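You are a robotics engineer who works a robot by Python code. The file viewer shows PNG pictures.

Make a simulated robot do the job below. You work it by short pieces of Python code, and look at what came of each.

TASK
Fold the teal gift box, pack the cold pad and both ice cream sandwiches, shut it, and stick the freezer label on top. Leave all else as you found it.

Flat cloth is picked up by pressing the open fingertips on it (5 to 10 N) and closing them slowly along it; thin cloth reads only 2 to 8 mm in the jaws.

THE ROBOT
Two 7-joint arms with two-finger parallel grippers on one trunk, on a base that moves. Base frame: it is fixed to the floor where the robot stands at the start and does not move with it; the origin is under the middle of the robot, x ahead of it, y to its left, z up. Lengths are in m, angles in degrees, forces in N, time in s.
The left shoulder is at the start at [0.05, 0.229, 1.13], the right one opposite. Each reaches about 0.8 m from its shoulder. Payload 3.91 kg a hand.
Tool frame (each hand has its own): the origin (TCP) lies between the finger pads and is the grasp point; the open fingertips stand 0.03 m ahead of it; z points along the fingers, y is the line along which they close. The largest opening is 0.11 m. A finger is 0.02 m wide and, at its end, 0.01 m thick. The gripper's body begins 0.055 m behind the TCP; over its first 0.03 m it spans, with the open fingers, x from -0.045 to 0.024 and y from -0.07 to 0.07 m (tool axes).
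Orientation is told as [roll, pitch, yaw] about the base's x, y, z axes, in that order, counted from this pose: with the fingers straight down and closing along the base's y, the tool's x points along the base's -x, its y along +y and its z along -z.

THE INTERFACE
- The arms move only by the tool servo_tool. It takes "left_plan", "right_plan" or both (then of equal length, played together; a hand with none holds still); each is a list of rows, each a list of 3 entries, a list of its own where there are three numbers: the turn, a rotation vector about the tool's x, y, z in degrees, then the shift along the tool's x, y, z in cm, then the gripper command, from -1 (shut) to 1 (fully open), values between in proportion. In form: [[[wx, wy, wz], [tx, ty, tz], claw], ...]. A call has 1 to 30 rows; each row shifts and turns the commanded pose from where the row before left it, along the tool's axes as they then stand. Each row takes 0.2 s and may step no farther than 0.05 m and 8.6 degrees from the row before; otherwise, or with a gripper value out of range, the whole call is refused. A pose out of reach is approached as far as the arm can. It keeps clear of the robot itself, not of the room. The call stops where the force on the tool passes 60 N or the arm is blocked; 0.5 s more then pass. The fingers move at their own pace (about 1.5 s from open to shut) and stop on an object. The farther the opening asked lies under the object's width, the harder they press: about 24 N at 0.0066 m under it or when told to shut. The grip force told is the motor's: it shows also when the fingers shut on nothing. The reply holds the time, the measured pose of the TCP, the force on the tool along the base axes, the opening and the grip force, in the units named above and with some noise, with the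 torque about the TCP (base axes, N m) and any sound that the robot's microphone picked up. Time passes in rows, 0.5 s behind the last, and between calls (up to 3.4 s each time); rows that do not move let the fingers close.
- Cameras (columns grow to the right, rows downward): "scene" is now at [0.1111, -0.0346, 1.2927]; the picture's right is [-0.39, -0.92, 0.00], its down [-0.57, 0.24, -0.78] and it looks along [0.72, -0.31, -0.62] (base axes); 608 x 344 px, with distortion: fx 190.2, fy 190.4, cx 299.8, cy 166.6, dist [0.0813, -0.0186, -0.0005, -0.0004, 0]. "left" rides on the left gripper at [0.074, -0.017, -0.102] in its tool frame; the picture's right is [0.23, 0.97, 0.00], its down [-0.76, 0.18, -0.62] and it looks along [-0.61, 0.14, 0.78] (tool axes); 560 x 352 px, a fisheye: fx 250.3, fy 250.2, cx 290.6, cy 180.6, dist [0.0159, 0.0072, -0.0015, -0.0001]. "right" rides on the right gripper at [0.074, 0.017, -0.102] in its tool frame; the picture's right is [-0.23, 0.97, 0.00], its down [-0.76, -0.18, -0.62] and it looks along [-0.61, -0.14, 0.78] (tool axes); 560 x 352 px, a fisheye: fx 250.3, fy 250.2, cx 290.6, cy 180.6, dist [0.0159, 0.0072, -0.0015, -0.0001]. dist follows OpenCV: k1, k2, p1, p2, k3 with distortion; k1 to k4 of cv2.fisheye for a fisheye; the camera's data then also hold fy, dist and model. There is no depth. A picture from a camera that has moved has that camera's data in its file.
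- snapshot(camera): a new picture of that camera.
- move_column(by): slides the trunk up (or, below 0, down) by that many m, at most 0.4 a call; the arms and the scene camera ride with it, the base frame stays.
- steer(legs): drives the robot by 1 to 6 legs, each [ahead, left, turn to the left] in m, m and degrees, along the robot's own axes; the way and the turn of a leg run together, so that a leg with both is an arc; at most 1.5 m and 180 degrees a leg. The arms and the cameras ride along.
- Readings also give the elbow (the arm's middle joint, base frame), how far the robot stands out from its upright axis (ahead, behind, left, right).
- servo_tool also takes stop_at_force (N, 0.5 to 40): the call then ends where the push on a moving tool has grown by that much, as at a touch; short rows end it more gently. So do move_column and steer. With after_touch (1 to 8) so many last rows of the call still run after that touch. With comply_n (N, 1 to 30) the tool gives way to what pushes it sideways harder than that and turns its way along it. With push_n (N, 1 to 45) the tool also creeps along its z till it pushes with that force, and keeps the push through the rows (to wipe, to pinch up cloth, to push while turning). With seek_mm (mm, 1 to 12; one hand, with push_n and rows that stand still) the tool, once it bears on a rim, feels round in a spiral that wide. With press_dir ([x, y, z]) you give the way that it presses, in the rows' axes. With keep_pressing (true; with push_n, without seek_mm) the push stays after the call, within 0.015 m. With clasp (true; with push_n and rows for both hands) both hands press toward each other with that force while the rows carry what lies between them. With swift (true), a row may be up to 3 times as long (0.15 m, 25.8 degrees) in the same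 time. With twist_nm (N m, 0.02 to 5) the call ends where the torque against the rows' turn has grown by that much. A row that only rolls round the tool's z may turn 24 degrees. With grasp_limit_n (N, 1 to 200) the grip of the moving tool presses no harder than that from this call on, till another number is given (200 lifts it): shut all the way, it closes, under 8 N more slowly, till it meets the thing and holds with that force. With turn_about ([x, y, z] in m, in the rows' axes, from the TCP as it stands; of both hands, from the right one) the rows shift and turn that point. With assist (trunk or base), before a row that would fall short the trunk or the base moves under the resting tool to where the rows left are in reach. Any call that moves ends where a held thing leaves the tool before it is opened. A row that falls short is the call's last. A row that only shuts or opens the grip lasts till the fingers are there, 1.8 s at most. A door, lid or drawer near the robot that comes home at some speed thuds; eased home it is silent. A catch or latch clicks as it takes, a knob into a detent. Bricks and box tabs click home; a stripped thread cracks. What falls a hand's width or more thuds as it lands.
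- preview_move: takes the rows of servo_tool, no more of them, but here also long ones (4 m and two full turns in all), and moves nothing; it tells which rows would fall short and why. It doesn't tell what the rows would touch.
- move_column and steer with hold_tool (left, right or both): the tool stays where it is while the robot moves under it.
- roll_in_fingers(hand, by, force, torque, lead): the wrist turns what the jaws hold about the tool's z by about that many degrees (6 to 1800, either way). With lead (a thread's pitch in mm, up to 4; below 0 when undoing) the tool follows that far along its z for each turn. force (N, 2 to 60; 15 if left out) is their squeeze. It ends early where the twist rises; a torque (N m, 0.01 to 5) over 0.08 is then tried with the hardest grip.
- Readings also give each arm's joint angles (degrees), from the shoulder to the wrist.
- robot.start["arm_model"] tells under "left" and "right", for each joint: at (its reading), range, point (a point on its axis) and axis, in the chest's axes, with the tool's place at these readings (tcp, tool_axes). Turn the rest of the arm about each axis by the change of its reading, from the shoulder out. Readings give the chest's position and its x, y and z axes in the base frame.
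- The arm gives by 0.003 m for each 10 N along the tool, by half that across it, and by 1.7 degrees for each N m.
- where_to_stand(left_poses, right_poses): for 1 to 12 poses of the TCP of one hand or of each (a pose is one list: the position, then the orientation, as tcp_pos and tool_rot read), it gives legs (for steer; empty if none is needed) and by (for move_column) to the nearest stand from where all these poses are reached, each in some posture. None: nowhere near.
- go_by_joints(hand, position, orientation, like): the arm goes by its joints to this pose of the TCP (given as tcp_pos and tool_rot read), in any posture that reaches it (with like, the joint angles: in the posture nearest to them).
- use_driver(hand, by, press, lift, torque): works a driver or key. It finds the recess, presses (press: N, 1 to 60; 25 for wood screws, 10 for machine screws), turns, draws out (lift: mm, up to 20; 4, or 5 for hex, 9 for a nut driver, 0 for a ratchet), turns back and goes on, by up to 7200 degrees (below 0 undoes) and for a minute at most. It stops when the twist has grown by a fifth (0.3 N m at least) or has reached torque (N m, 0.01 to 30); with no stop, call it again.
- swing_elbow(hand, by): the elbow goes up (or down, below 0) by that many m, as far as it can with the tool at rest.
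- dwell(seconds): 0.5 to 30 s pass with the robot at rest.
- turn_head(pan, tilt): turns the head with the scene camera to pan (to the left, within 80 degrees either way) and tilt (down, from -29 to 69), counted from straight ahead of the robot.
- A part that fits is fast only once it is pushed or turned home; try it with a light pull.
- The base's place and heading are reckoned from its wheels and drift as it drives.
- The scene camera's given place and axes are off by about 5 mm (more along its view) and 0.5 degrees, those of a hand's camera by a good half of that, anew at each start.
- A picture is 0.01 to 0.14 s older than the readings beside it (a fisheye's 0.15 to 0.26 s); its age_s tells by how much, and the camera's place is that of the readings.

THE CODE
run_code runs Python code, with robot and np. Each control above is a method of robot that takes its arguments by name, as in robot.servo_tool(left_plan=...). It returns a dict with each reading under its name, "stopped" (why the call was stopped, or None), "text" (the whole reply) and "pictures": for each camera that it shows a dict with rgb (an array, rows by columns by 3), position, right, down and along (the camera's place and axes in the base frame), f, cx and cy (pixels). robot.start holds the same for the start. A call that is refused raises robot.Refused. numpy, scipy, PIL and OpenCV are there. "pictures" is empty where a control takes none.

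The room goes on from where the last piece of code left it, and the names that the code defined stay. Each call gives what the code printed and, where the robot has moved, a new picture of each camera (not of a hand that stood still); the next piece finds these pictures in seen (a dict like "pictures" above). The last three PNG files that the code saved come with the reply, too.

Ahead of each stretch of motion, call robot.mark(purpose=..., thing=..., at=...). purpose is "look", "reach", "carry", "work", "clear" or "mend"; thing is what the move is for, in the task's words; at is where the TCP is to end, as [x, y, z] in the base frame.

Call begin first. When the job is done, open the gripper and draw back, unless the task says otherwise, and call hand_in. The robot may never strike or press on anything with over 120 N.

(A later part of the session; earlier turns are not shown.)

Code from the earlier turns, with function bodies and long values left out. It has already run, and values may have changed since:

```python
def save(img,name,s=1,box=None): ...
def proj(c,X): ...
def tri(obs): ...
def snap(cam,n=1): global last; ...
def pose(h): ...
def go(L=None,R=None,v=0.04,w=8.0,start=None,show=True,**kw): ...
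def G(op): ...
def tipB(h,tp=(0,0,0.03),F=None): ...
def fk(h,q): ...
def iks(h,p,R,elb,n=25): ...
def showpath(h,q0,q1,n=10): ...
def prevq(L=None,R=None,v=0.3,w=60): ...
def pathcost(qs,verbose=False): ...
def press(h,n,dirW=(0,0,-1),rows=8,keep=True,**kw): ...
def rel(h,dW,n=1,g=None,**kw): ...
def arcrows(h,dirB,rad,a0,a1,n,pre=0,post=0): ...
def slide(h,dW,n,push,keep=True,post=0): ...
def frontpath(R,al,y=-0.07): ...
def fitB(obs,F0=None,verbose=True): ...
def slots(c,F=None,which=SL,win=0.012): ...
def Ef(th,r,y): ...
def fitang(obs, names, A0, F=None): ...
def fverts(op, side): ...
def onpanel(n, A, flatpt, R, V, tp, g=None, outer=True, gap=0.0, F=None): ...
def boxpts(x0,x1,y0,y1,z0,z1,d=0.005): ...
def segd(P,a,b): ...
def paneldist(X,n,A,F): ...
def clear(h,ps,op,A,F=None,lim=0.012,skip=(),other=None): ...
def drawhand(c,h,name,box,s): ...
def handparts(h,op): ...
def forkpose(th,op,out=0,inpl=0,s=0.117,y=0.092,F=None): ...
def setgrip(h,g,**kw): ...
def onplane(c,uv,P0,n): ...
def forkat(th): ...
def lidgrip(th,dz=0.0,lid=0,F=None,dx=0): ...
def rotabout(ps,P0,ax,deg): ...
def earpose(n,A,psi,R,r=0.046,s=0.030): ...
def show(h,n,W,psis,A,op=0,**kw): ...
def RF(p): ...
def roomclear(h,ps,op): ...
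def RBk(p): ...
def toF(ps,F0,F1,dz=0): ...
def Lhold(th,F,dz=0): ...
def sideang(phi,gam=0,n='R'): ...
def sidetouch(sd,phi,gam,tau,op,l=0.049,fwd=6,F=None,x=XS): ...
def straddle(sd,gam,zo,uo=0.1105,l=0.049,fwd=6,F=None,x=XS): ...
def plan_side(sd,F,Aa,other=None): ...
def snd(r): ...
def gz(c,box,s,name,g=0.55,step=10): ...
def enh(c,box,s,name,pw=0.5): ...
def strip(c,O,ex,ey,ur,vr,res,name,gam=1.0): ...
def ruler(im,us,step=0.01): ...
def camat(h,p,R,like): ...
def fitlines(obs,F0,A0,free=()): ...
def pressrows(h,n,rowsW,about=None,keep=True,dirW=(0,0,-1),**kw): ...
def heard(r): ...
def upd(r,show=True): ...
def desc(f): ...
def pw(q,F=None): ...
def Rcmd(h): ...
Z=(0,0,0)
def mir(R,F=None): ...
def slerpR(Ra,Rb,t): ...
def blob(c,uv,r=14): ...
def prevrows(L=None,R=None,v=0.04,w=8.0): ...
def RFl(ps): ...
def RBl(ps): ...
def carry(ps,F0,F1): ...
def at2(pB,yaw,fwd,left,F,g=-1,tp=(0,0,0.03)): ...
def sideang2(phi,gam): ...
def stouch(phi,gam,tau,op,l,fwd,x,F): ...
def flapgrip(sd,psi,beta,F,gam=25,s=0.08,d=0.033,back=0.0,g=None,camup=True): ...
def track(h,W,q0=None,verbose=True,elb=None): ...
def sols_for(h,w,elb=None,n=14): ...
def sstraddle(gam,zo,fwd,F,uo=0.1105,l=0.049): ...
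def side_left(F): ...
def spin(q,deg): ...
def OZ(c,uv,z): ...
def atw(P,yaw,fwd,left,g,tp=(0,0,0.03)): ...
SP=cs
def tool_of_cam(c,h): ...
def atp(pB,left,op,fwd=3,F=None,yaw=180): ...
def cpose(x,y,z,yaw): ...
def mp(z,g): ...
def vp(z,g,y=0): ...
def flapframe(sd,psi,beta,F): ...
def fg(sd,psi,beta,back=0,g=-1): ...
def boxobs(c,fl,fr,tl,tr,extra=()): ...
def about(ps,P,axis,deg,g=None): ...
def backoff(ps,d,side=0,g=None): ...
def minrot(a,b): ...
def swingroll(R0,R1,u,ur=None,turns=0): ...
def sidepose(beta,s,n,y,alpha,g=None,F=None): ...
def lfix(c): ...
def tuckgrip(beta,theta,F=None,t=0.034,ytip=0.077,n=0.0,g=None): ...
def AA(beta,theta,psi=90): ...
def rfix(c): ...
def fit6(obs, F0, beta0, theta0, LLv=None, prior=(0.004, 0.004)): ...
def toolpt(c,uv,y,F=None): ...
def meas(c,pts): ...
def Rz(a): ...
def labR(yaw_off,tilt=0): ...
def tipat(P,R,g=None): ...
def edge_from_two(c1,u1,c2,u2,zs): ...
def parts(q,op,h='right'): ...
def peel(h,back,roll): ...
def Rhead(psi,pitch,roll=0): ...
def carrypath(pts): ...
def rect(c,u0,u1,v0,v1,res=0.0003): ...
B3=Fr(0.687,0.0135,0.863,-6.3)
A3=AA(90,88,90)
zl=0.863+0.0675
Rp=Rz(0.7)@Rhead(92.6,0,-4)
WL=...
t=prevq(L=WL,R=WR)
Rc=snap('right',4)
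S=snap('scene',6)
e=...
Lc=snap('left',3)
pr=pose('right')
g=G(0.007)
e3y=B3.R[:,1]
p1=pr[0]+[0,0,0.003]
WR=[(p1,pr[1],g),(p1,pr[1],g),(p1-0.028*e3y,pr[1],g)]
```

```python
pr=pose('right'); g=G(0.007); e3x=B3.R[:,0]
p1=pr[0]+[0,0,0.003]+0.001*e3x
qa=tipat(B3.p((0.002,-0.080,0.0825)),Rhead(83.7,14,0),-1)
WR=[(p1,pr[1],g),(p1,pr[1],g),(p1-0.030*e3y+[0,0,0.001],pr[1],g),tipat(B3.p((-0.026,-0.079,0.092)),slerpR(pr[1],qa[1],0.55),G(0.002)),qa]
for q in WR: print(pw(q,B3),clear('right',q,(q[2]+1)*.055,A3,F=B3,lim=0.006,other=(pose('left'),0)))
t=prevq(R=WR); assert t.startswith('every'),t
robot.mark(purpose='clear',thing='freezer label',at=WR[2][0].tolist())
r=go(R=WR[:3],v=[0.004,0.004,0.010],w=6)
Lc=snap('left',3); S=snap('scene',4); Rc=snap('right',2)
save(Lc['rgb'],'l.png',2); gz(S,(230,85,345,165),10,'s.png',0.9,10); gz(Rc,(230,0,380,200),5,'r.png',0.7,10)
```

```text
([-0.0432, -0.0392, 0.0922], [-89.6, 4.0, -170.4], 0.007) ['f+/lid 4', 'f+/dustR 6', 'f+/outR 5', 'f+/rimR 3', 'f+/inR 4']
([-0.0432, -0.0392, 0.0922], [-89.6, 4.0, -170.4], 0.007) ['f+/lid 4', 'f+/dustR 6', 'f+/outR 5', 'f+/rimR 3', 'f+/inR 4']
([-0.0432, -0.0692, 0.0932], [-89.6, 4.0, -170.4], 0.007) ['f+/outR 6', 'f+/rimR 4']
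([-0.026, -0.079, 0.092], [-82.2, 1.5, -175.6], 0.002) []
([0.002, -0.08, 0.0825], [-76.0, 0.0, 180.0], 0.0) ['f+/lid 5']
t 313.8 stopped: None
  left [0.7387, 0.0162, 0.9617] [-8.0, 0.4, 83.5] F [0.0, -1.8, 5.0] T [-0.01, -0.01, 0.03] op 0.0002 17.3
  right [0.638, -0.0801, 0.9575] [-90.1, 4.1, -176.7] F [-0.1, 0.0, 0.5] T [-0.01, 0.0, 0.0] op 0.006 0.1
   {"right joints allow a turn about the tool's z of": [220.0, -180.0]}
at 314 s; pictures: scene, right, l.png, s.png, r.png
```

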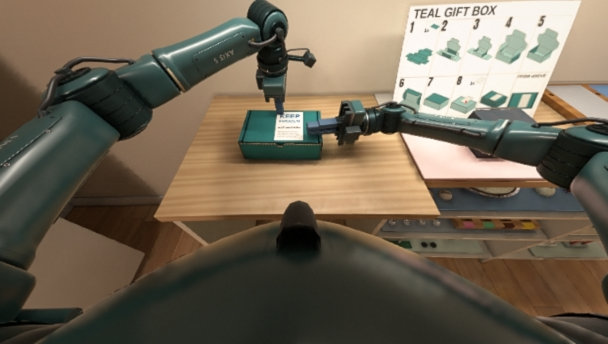

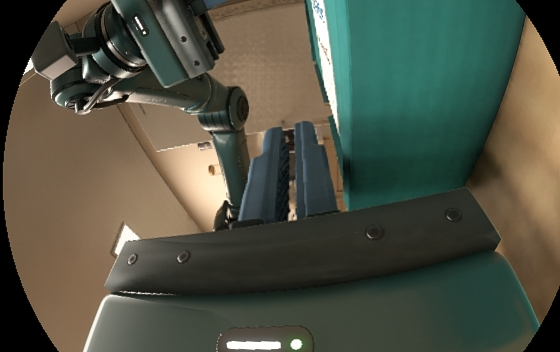

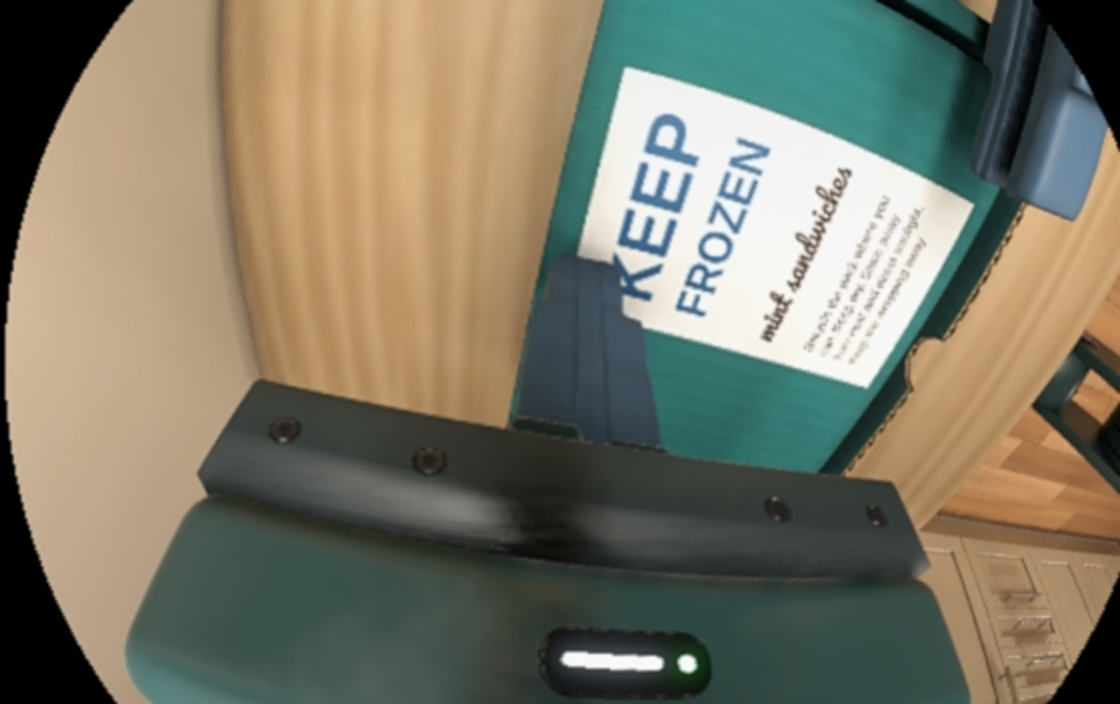

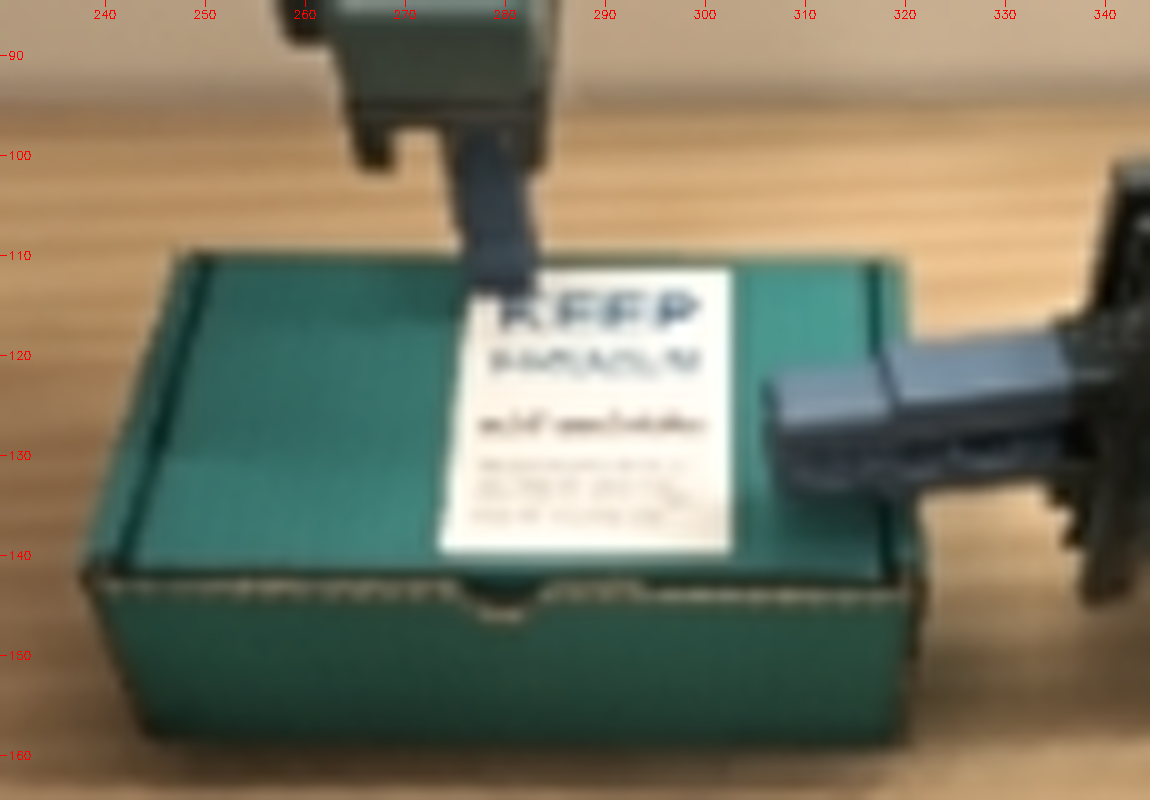

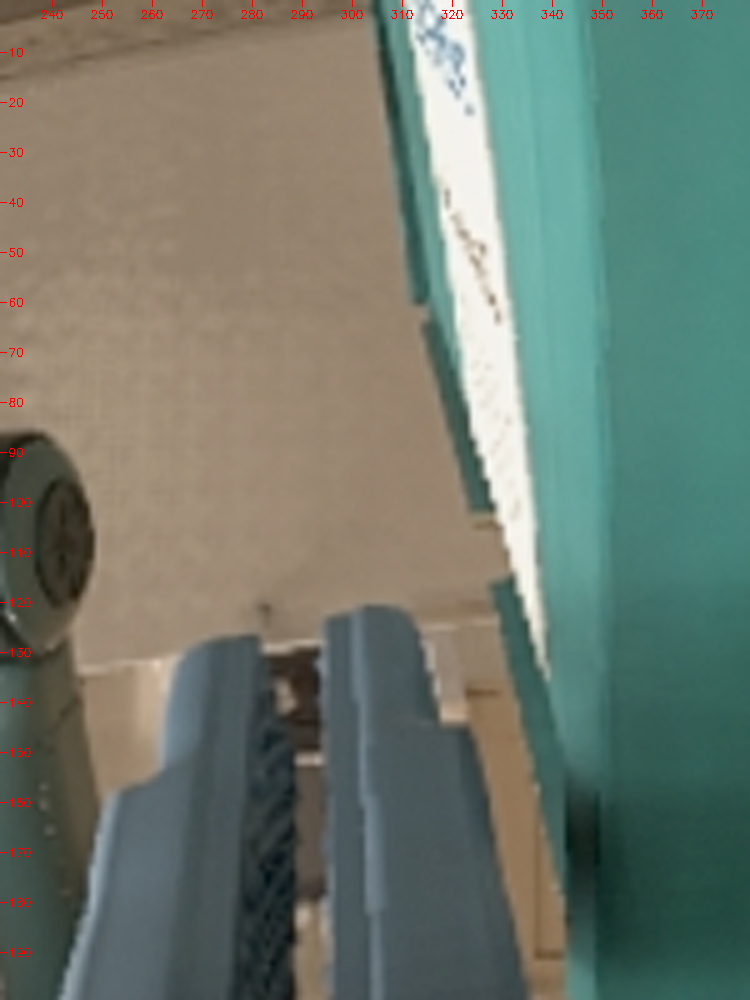

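```python
cs={nm:B3.inv(OZ(Lc,uv,zl+0.001)) for nm,uv in [('RR',(313,33.5)),('FR',(486.5,102.5)),('FL',(433.5,193.5))]}
for k_ in cs: print(k_,np.round(cs[k_],4))
robot.mark(purpose='reach',thing='lid of the teal gift box',at=qa[0].tolist())
r=go(R=WR[3:],v=[0.016,0.014],w=7)
robot.mark(purpose='work',thing='freezer label',at=at2((-0.040,0.009,0.068),90,8,0,B3)[0].tolist())
r=pressrows('right',16,[(Z,Z,-1)]*5,keep=True)
print('right tip',np.round(tipB('right',F=B3),4),'left',np.round(tipB('left',F=B3),4))
t0=tipB('left',F=B3); d=B3.R@np.array([-0.040-t0[0],0.0085-t0[1],0])
r=pressrows('left',5,[(Z,d/8,-1)]*8,keep=True)
print('right tip',np.round(tipB('right',F=B3),4),'left',np.round(tipB('left',F=B3),4))
Lc=snap('left',3); S=snap('scene',4)
save(Lc['rgb'],'l.png',2); gz(S,(230,85,345,165),10,'s.png',0.9,10)
```

```text
RR [ 0.0596 -0.0553  0.0685]
FR [-0.0489 -0.056   0.0685]
FL [-0.0493  0.0159  0.0685]
t 315.0 stopped: None
  left [0.7387, 0.0162, 0.9616] [-8.2, 0.3, 83.5] F [0.8, -0.6, 6.8] T [-0.01, 0.04, 0.02] op 0.0002 17.4
  right [0.6759, -0.0958, 0.9519] [-76.0, -0.2, 173.8] F [0.5, 0.5, 0.1] T [-0.01, 0.02, 0.03] op 0.0 18.6
   {"right joints allow a turn about the tool's z of": [210.0, -190.0]}
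t 316.2 stopped: None
  left [0.7386, 0.0162, 0.9617] [-8.2, 0.4, 83.6] F [1.6, -1.1, 5.1] T [-0.05, -0.06, 0.0] op 0.0002 18.3
  right [0.6773, -0.096, 0.9437] [-77.1, 0.2, 173.9] F [-1.1, -2.5, 16.3] T [0.35, 0.01, 0.06] op 0.0 18.7
   {"right joints allow a turn about the tool's z of": [210.0, -190.0]}
right tip [ 0.0023 -0.0807  0.074 ] left [0.0553 0.0081 0.069 ]
t 318.3 stopped: None
  left [0.6433, 0.0282, 0.9576] [-8.3, 0.2, 83.4] F [3.5, 0.0, 3.5] T [0.0, -0.09, -0.03] op 0.0002 17.8
  right [0.6773, -0.0959, 0.9436] [-77.3, 0.2, 174.1] F [-2.2, -2.3, 15.8] T [0.36, -0.01, 0.05] op 0.0 18.2
   {"left joints allow a turn about the tool's z of": [150.0, -200.0]}
right tip [ 0.0022 -0.0805  0.074 ] left [-0.0407  0.0097  0.0649]
at 318 s; pictures: scene, right, left, l.png, s.png
```

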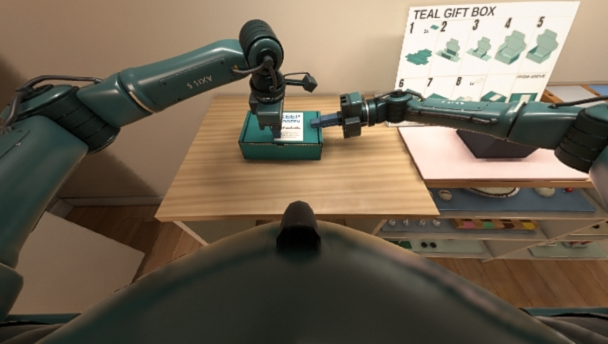

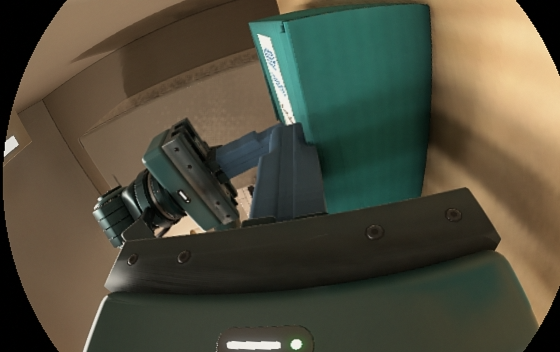

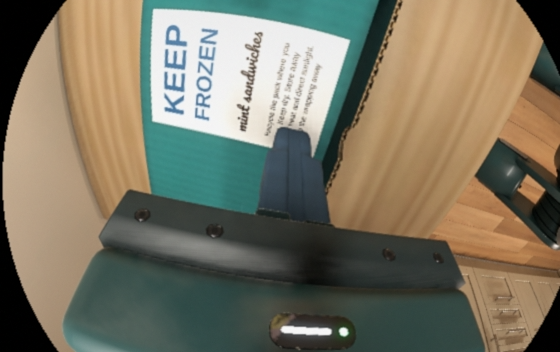

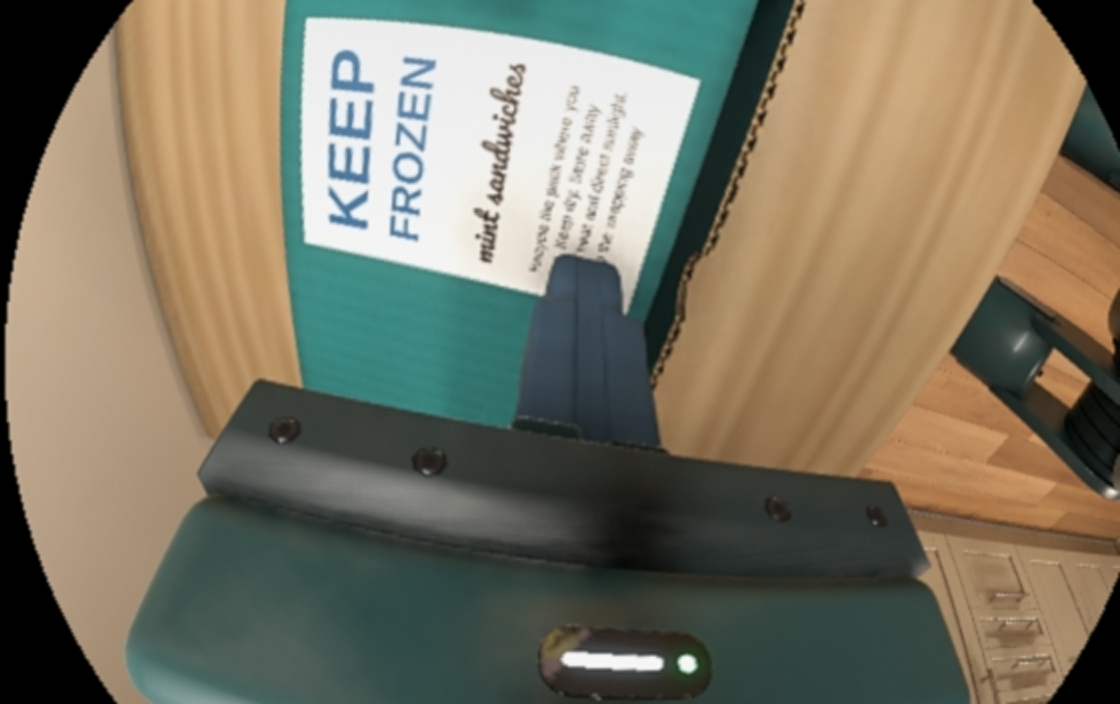

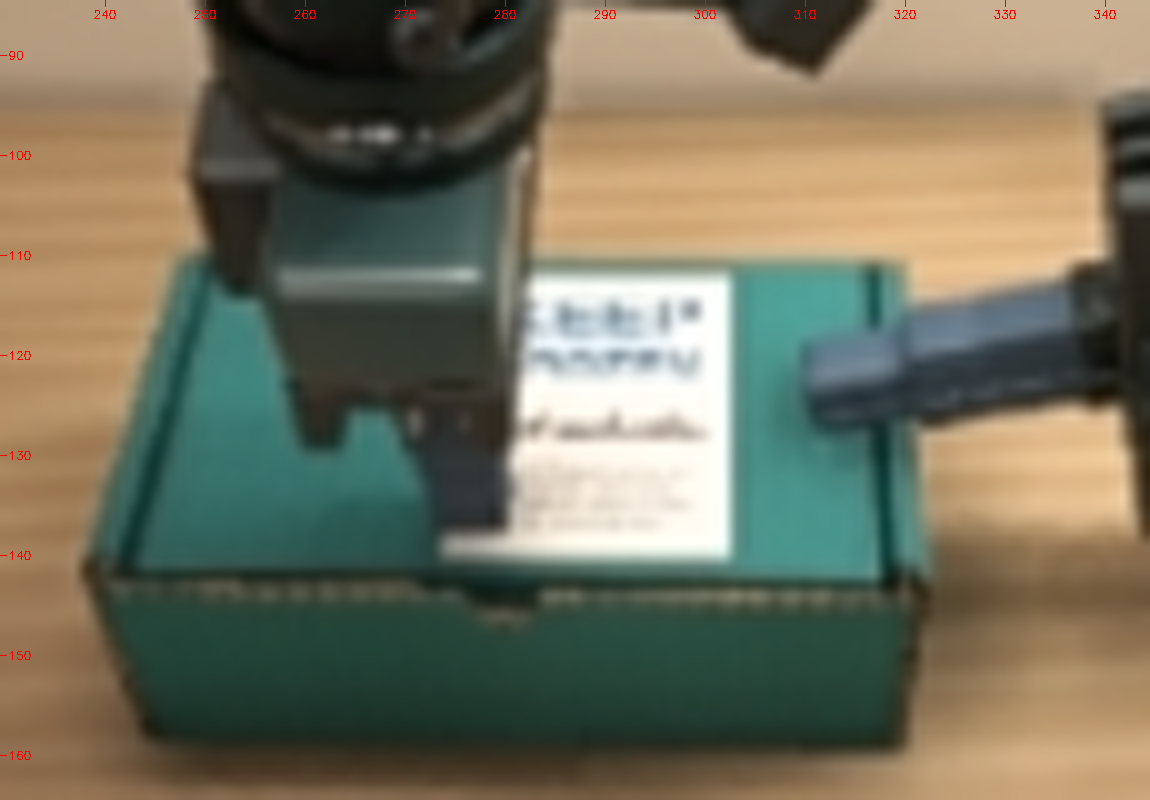

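```python
t0=tipB('left',F=B3); pts=[((-0.0415,-0.019),3),((0.060,-0.019),8),((0.060,-0.046),3),((-0.042,-0.046),8)]
rows=[]; cur=t0[:2].copy()
for (x_,y_),n in pts:
    d2=(np.array([x_,y_])-cur)/n; d=B3.R@np.array([d2[0],d2[1],0.042*d2[0]]); rows+=[(Z,d,-1)]*n; cur=np.array([x_,y_])
rows+=[(Z,Z,-1)]*2
for (x_,y_),n in pts: print(clear('left',at2((x_,y_,0.067),90,8,0,B3),0,A3,F=B3,lim=-1,other=(pose('right'),0)))
print(prevq(L=[at2((x_,y_,0.068),90,8,0,B3,-1) for (x_,y_),n in pts]))
robot.mark(purpose='work',thing='freezer label',at=at2((-0.042,-0.046,0.065),90,8,0,B3)[0].tolist())
r=pressrows('left',5.5,rows,keep=False)
print('right tip',np.round(tipB('right',F=B3),4),'left',np.round(tipB('left',F=B3),4))
Lc=snap('left',3); S=snap('scene',4); Rc=snap('right',3)
save(Lc['rgb'],'l.png',2); gz(S,(230,85,345,165),10,'s.png',0.9,10); gz(Rc,(230,0,450,200),5,'r.png',0.7,10)
```

```text
[]
[]
[]
['hands 35']
every row is in reach
t 323.4 stopped: None
  left [0.636, -0.0274, 0.9581] [-8.3, 0.2, 83.4] F [3.0, -0.9, 2.6] T [-0.01, -0.06, 0.02] op 0.0002 17.5
  right [0.678, -0.0964, 0.9434] [-77.2, 0.3, 173.7] F [0.0, -1.5, 16.4] T [0.37, -0.07, -0.01] op 0.0 18.7
   {"left joints allow a turn about the tool's z of": [150.0, -200.0]}
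right tip [ 0.0031 -0.081   0.0738] left [-0.0419 -0.0464  0.0654]
at 323 s; pictures: scene, left, l.png, s.png, r.png
```

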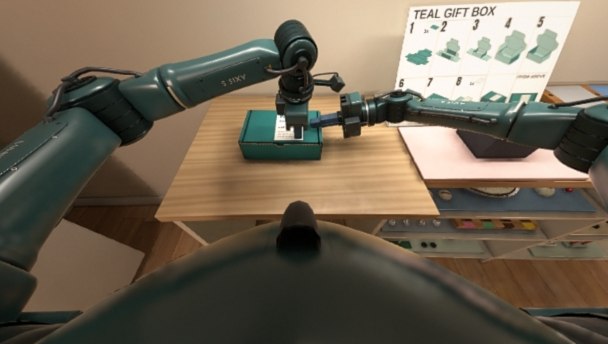

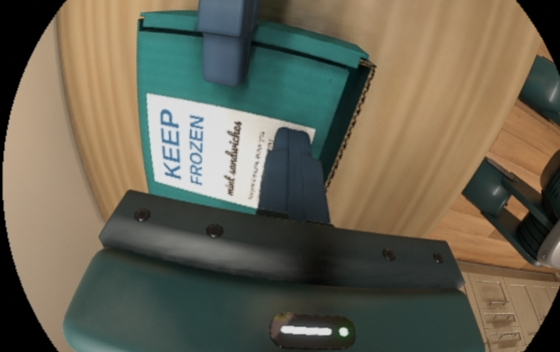

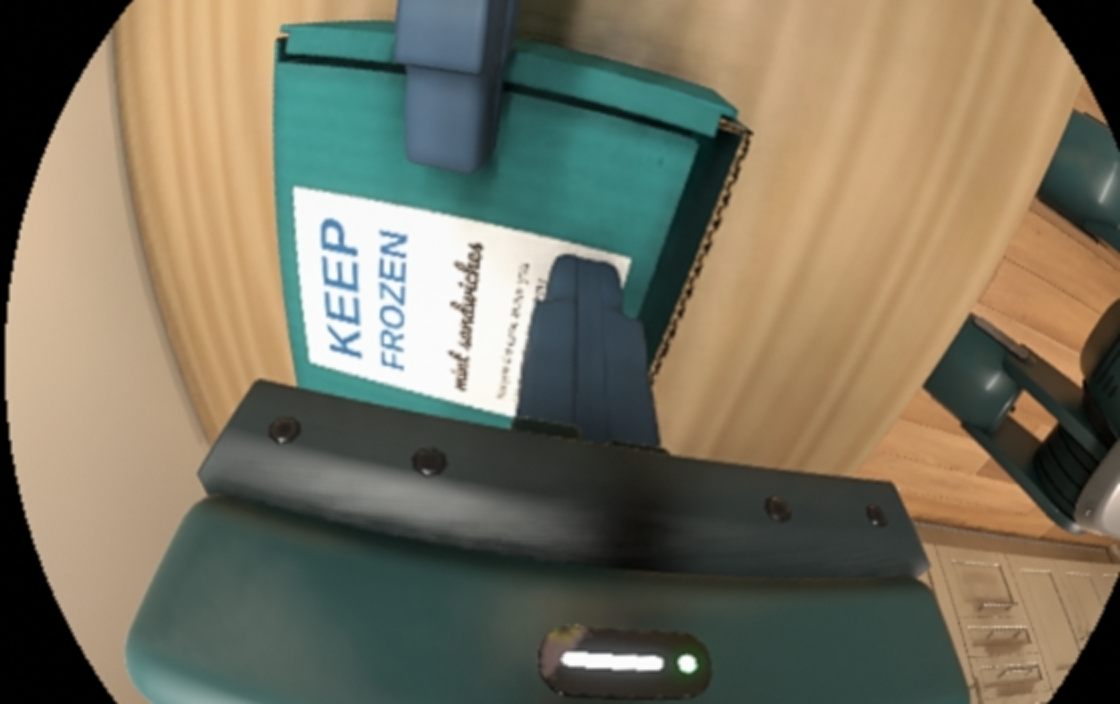

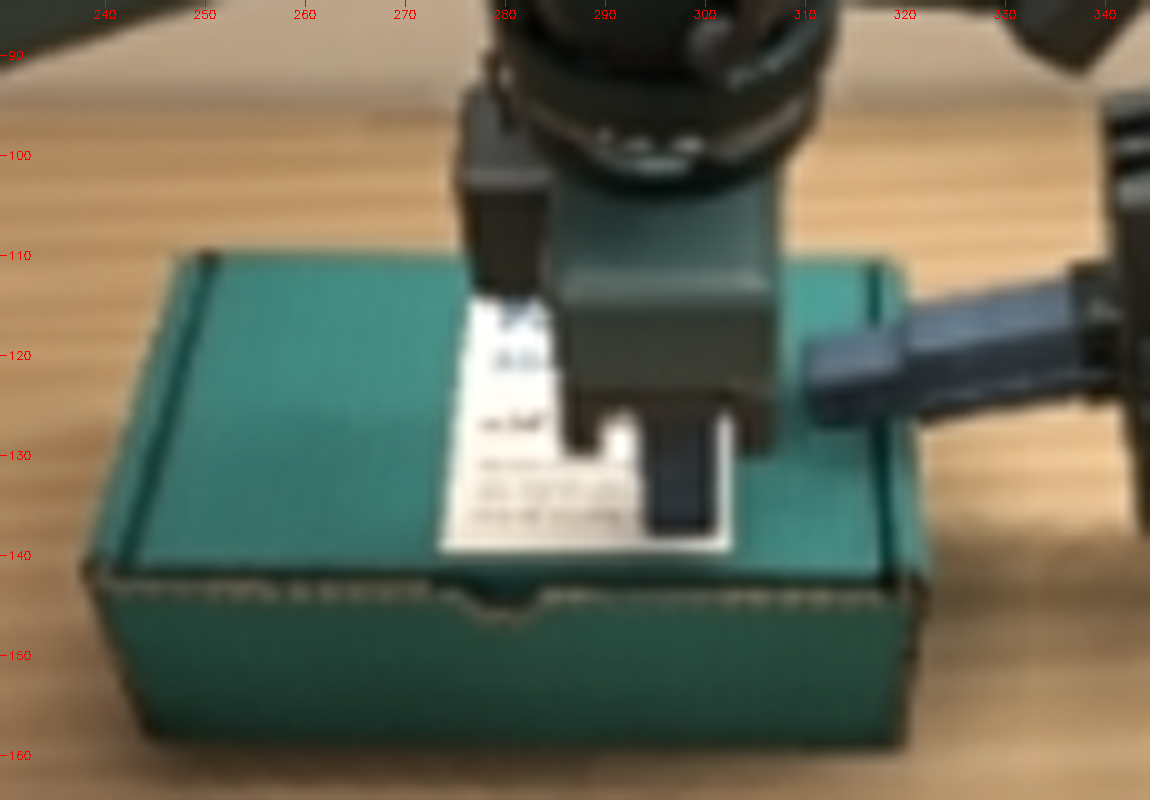

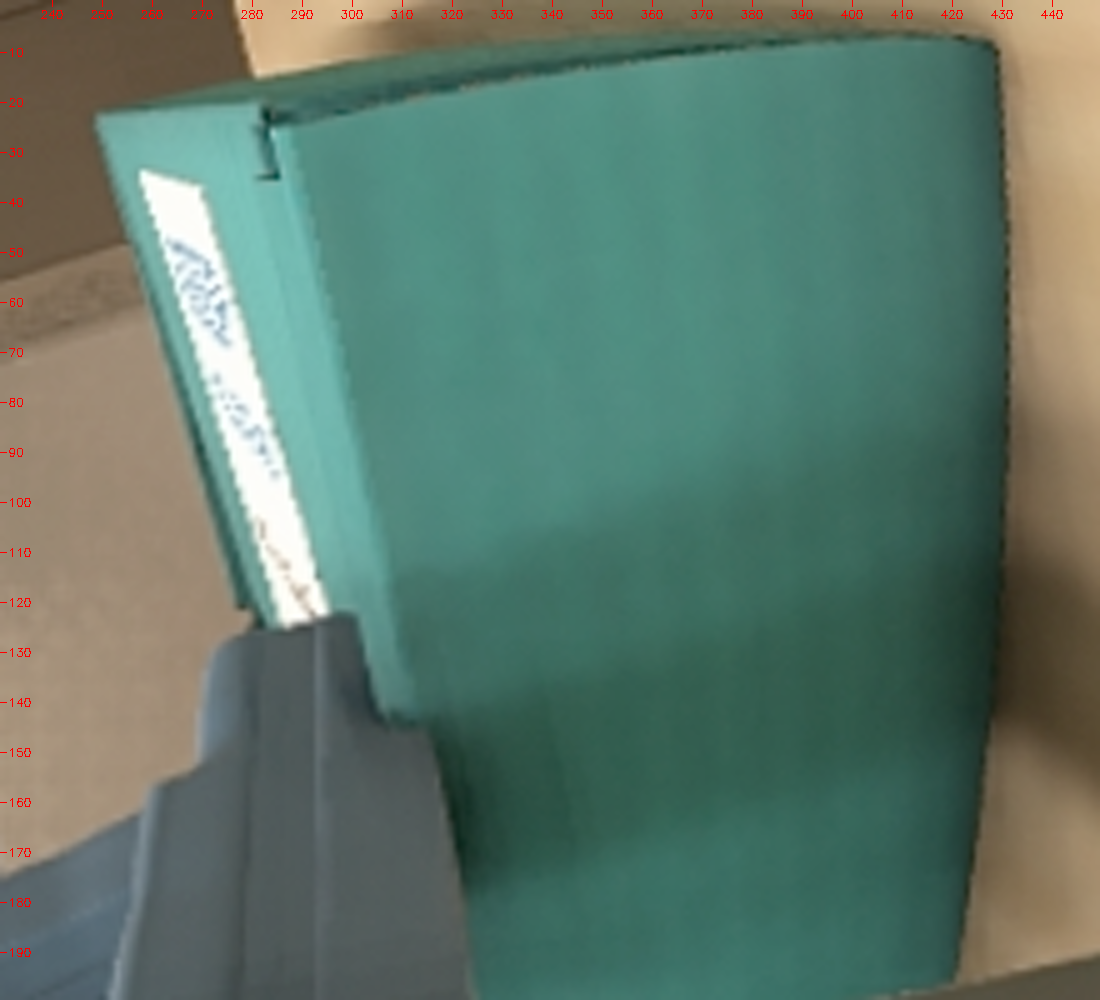

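```python
pl=pose('left'); pr=pose('right'); tl=tipB('left',F=B3); tr=tipB('right',F=B3)
WL=[tipat(B3.p(tl+[0,0,0.022]),pl[1],-1),at2((-0.045,-0.01,0.125),90,10,-10,B3,G(0.03)),at2((-0.06,0.08,0.17),90,13,-24,B3,G(0.075)),at2((-0.075,0.15,0.19),90,15,-32,B3,1)]
WR=[tipat(B3.p(tr+[0,-0.002,0.016]),pr[1],-1),tipat(B3.p((-0.005,-0.115,0.115)),Rhead(82,16,0),G(0.02)),tipat(B3.p((-0.035,-0.165,0.155)),Rhead(76,22,0),G(0.07)),tipat(B3.p((-0.065,-0.195,0.18)),Rhead(70,26,0),1)]
for ql,qr in zip(WL,WR): print(clear('left',ql,(ql[2]+1)*.055,A3,F=B3,lim=0.03,other=(qr,(qr[2]+1)*.055)),clear('right',qr,(qr[2]+1)*.055,A3,F=B3,lim=0.03),parts(qr,(qr[2]+1)*.055).split('|')[2:])
track('right',WR); track('left',WL)
t=prevq(L=WL,R=WR); assert t.startswith('every'),t
robot.mark(purpose='clear',thing='teal gift box',at=WL[-1][0].tolist())
r=go(L=WL,R=WR,v=[0.011,0.022,0.028,0.025],w=7)
Lc=snap('left',4); S=snap('scene',8); Rc=snap('right',4)
save(Lc['rgb'],'l.png',2); gz(S,(225,90,345,170),9,'s.png',0.9,10); save(Rc['rgb'],'r.png',2)
```

```text
['f-/lid 18', 'f-/tuck 28', 'f+/front 30', 'f+/lid 17', 'f+/tuck 23', 'hands 37'] ['f-/lid 21', 'f-/dustR 25', 'f-/outR 27', 'f-/rimR 23', 'f-/inR 24', 'f+/lid 12', 'f+/earfR 27', 'f+/earbR 26', 'f+/dustR 15', 'f+/outR 17', 'f+/rimR 13', 'f+/inR 14'] [' body card 999 blk 282 z 0.915 ', ' wrist card 90 blk 176 z 0.945 ', ' cam card 999 blk 266 z 0.951']
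[] [] [' body card 999 blk 249 z 0.946 ', ' wrist card 113 blk 162 z 0.978 ', ' cam card 999 blk 241 z 0.983']
[] [] [' body card 999 blk 209 z 0.996 ', ' wrist card 181 blk 166 z 1.034 ', ' cam card 116 blk 208 z 1.036']
[] [] [' body card 220 blk 199 z 1.028 ', ' wrist card 230 blk 188 z 1.069 ', ' cam card 174 blk 202 z 1.069']
   [  82.   42. -102.   81.   -5.   46.  -13.] err 0.0000 0.0 margin 45 elbow [ 0.41 -0.43  1.09]
   [  88.   48. -105.   88.   -7.   45.   -7.] err 0.0000 0.0 margin 42 elbow [ 0.39 -0.46  1.12]
   [ 102.   61. -112.  102.  -17.   40.    8.] err 0.0000 0.0 margin 35 elbow [ 0.33 -0.5   1.16]
   [ 114.   71. -117.  113.  -29.   38.   24.] err 0.0000 0.0 margin 30 elbow [ 0.28 -0.52  1.17]
   [  84.   13.  -76.   89. -104.  100.  -19.] err 0.0000 0.0 margin 15 elbow [0.53 0.26 1.11]
   [  83.   25.  -69.   99. -100.   96.  -22.] err 0.0000 0.0 margin 19 elbow [0.52 0.32 1.11]
   [ 77.  46. -56. 109. -88.  89. -34.] err 0.0000 0.0 margin 26 elbow [0.47 0.43 1.1 ]
   [ 71.  61. -48. 110. -77.  85. -48.] err 0.0000 0.0 margin 30 elbow [0.41 0.48 1.09]
t 326.4 stopped: None
  left [0.6255, 0.187, 1.0756] [-17.0, 31.0, 75.1] F [0.4, -0.1, -0.5] T [-0.02, 0.01, 0.01] op 0.11 0.0
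  right [0.591, -0.1956, 1.0487] [-62.8, 0.1, 160.0] F [-0.7, 0.1, 0.0] T [0.0, 0.01, 0.02] op 0.1098 0.0
   {"left joints allow a turn about the tool's z of": [120.0, -220.0], "right joints allow a turn about the tool's z of": [160.0, -210.0]}
at 326 s; pictures: scene, right, left, l.png, s.png, r.png
```

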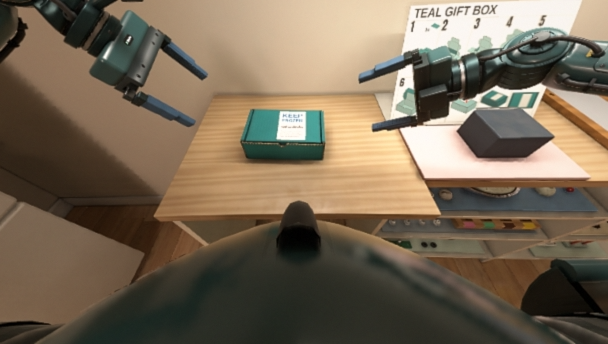

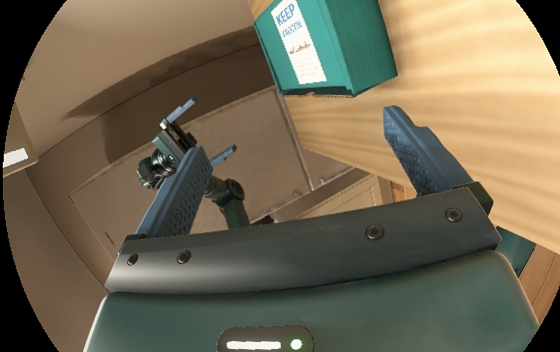

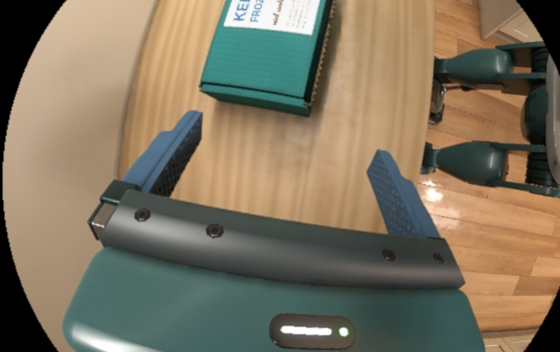

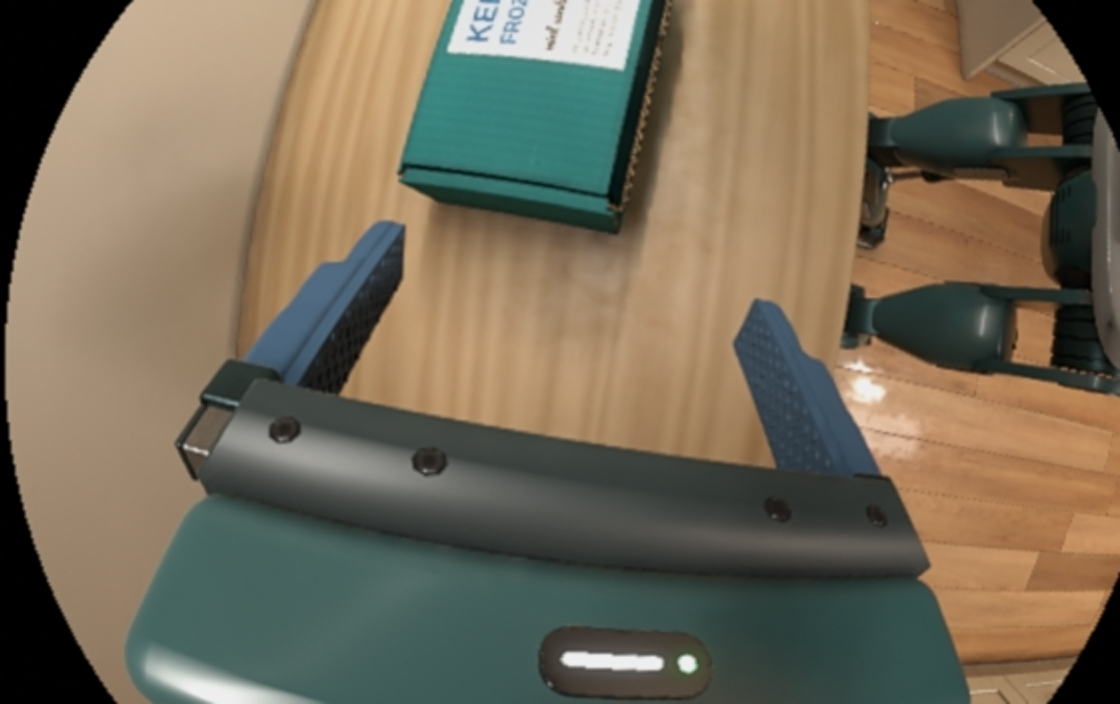

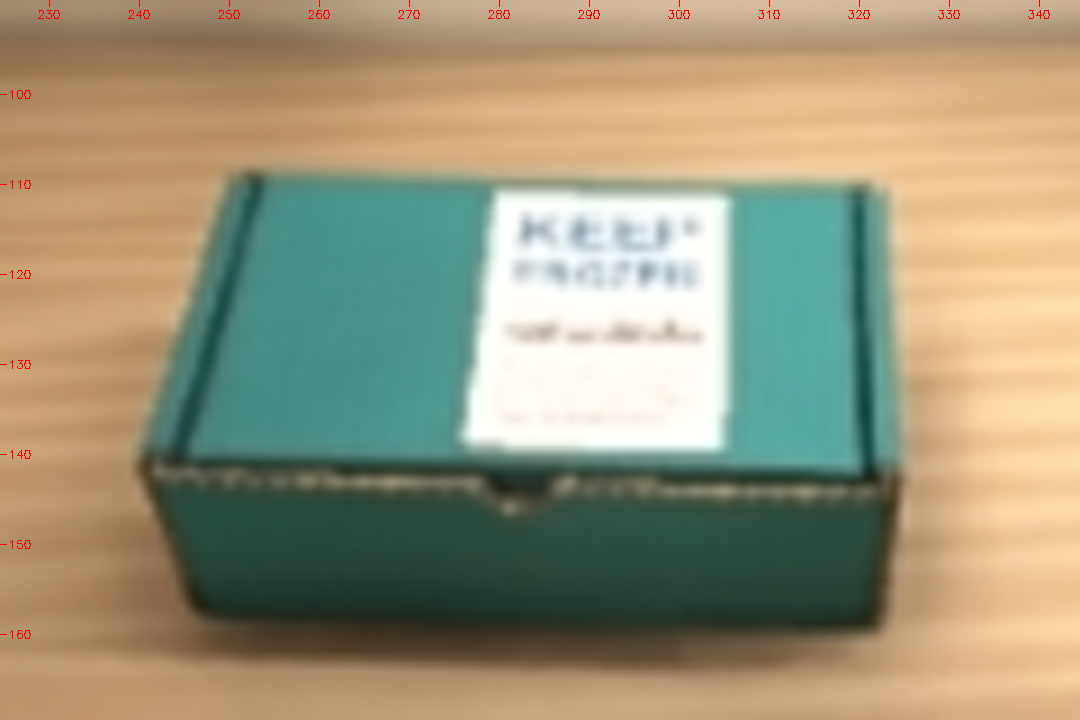

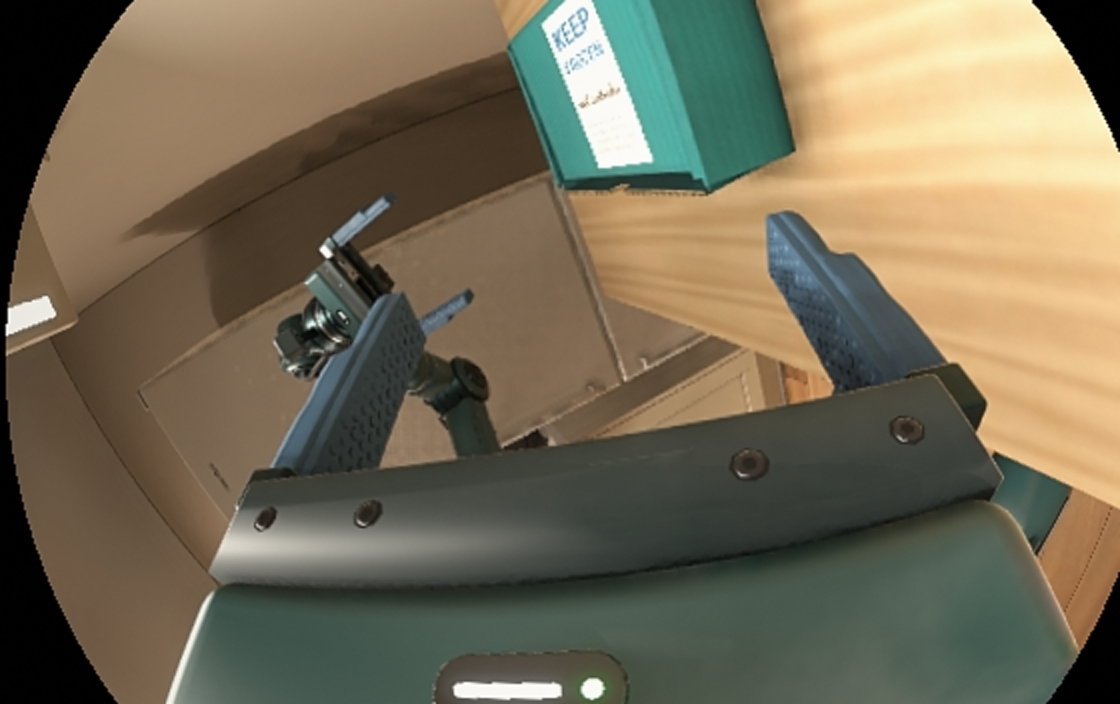

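```python
R0c=Rc; L0c=Lc
r=robot.dwell(seconds=15); upd(r)
Lc=snap('left',4); S=snap('scene',8); Rc=snap('right',4)
a=np.hstack([R0c['rgb'][0:115,245:405],Rc['rgb'][0:115,245:405]]); save(a,'r.png',4)
a=np.hstack([L0c['rgb'][0:125,190:350],Lc['rgb'][0:125,190:350]]); save(a,'l.png',4)
print(SP['position'],S['position'])
save(np.vstack([SP['rgb'][0:230,140:608],S['rgb'][0:230,140:608]]),'s.png',2.5)
```

```text
t 341.4 stopped: None
  left [0.6255, 0.1868, 1.0755] [-17.0, 30.9, 75.3] F [0.3, 0.4, 0.1] T [-0.03, -0.03, 0.0] op 0.11 0.0
  right [0.5909, -0.1955, 1.0484] [-62.8, 0.1, 160.1] F [-0.2, -0.6, -0.6] T [0.01, 0.01, -0.01] op 0.1098 0.1
[ 0.2652 -0.0002  1.2777] [ 0.2652 -0.0002  1.2735]
at 341 s; pictures: scene, r.png, l.png, s.png
```

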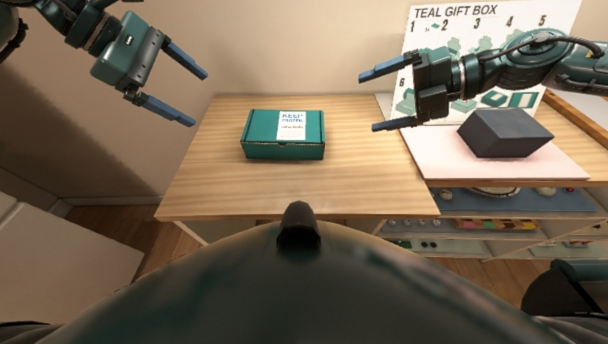

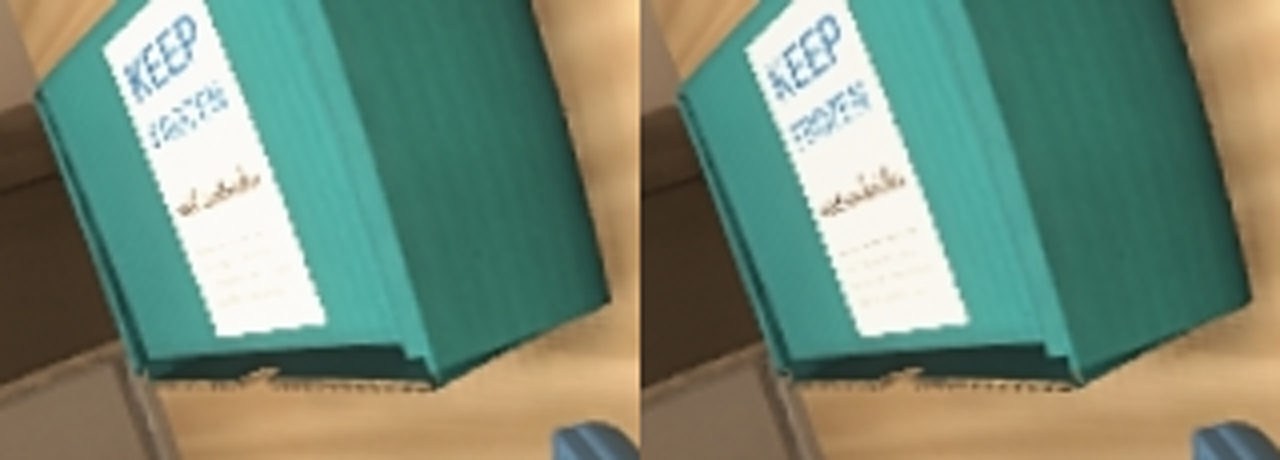

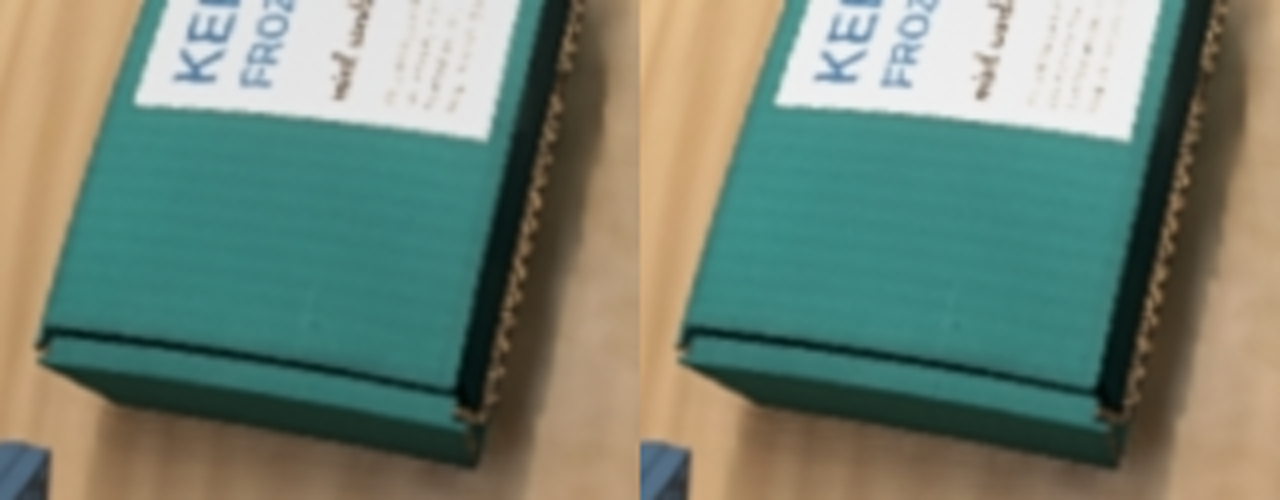

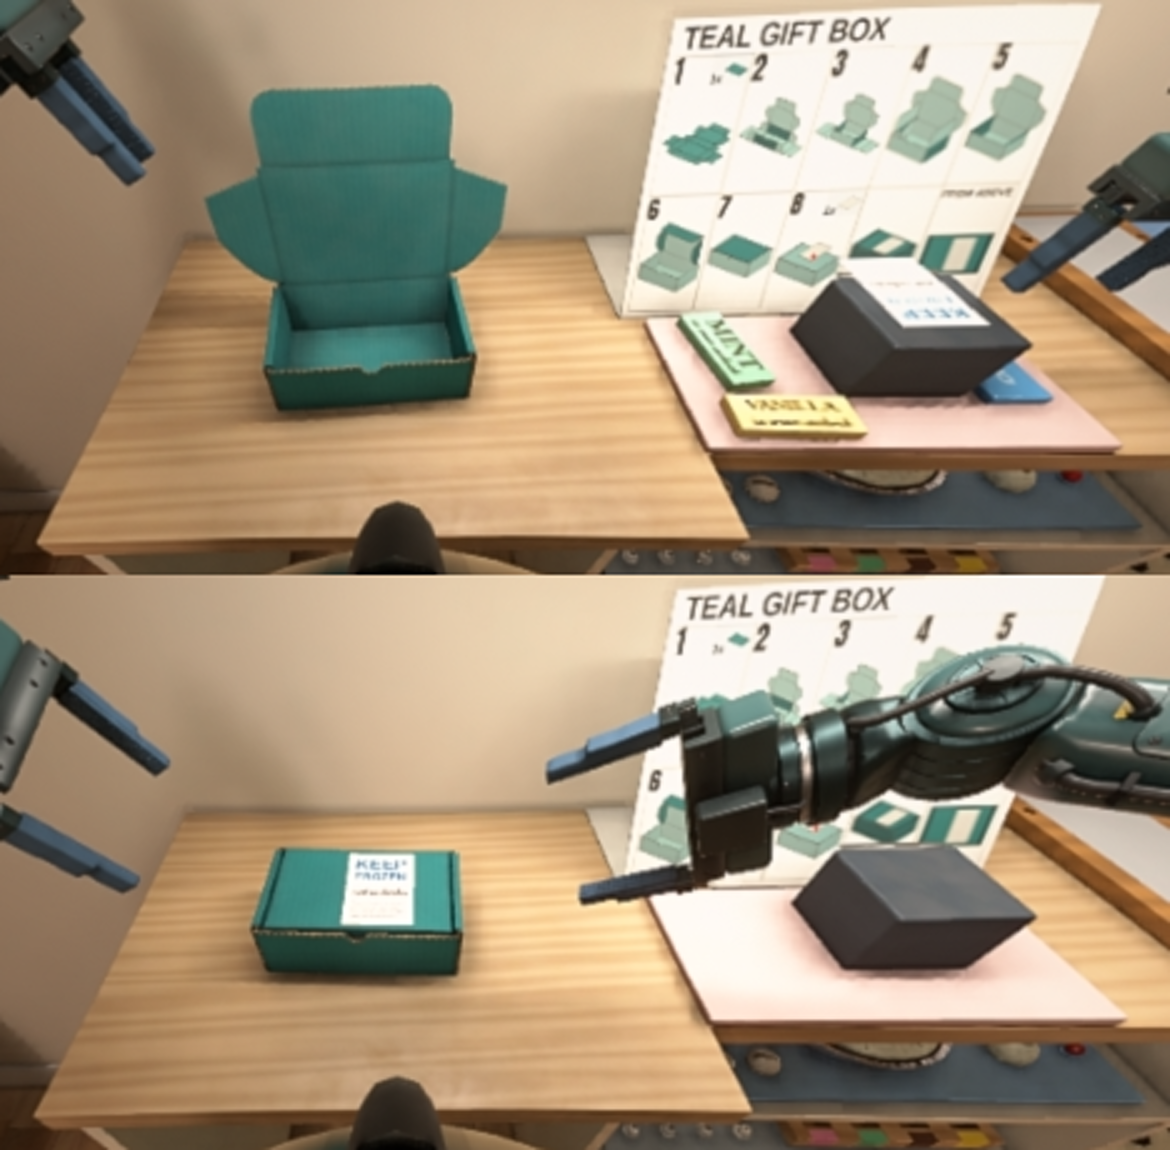

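Request:
hand_in()

```text
Handed in.
```

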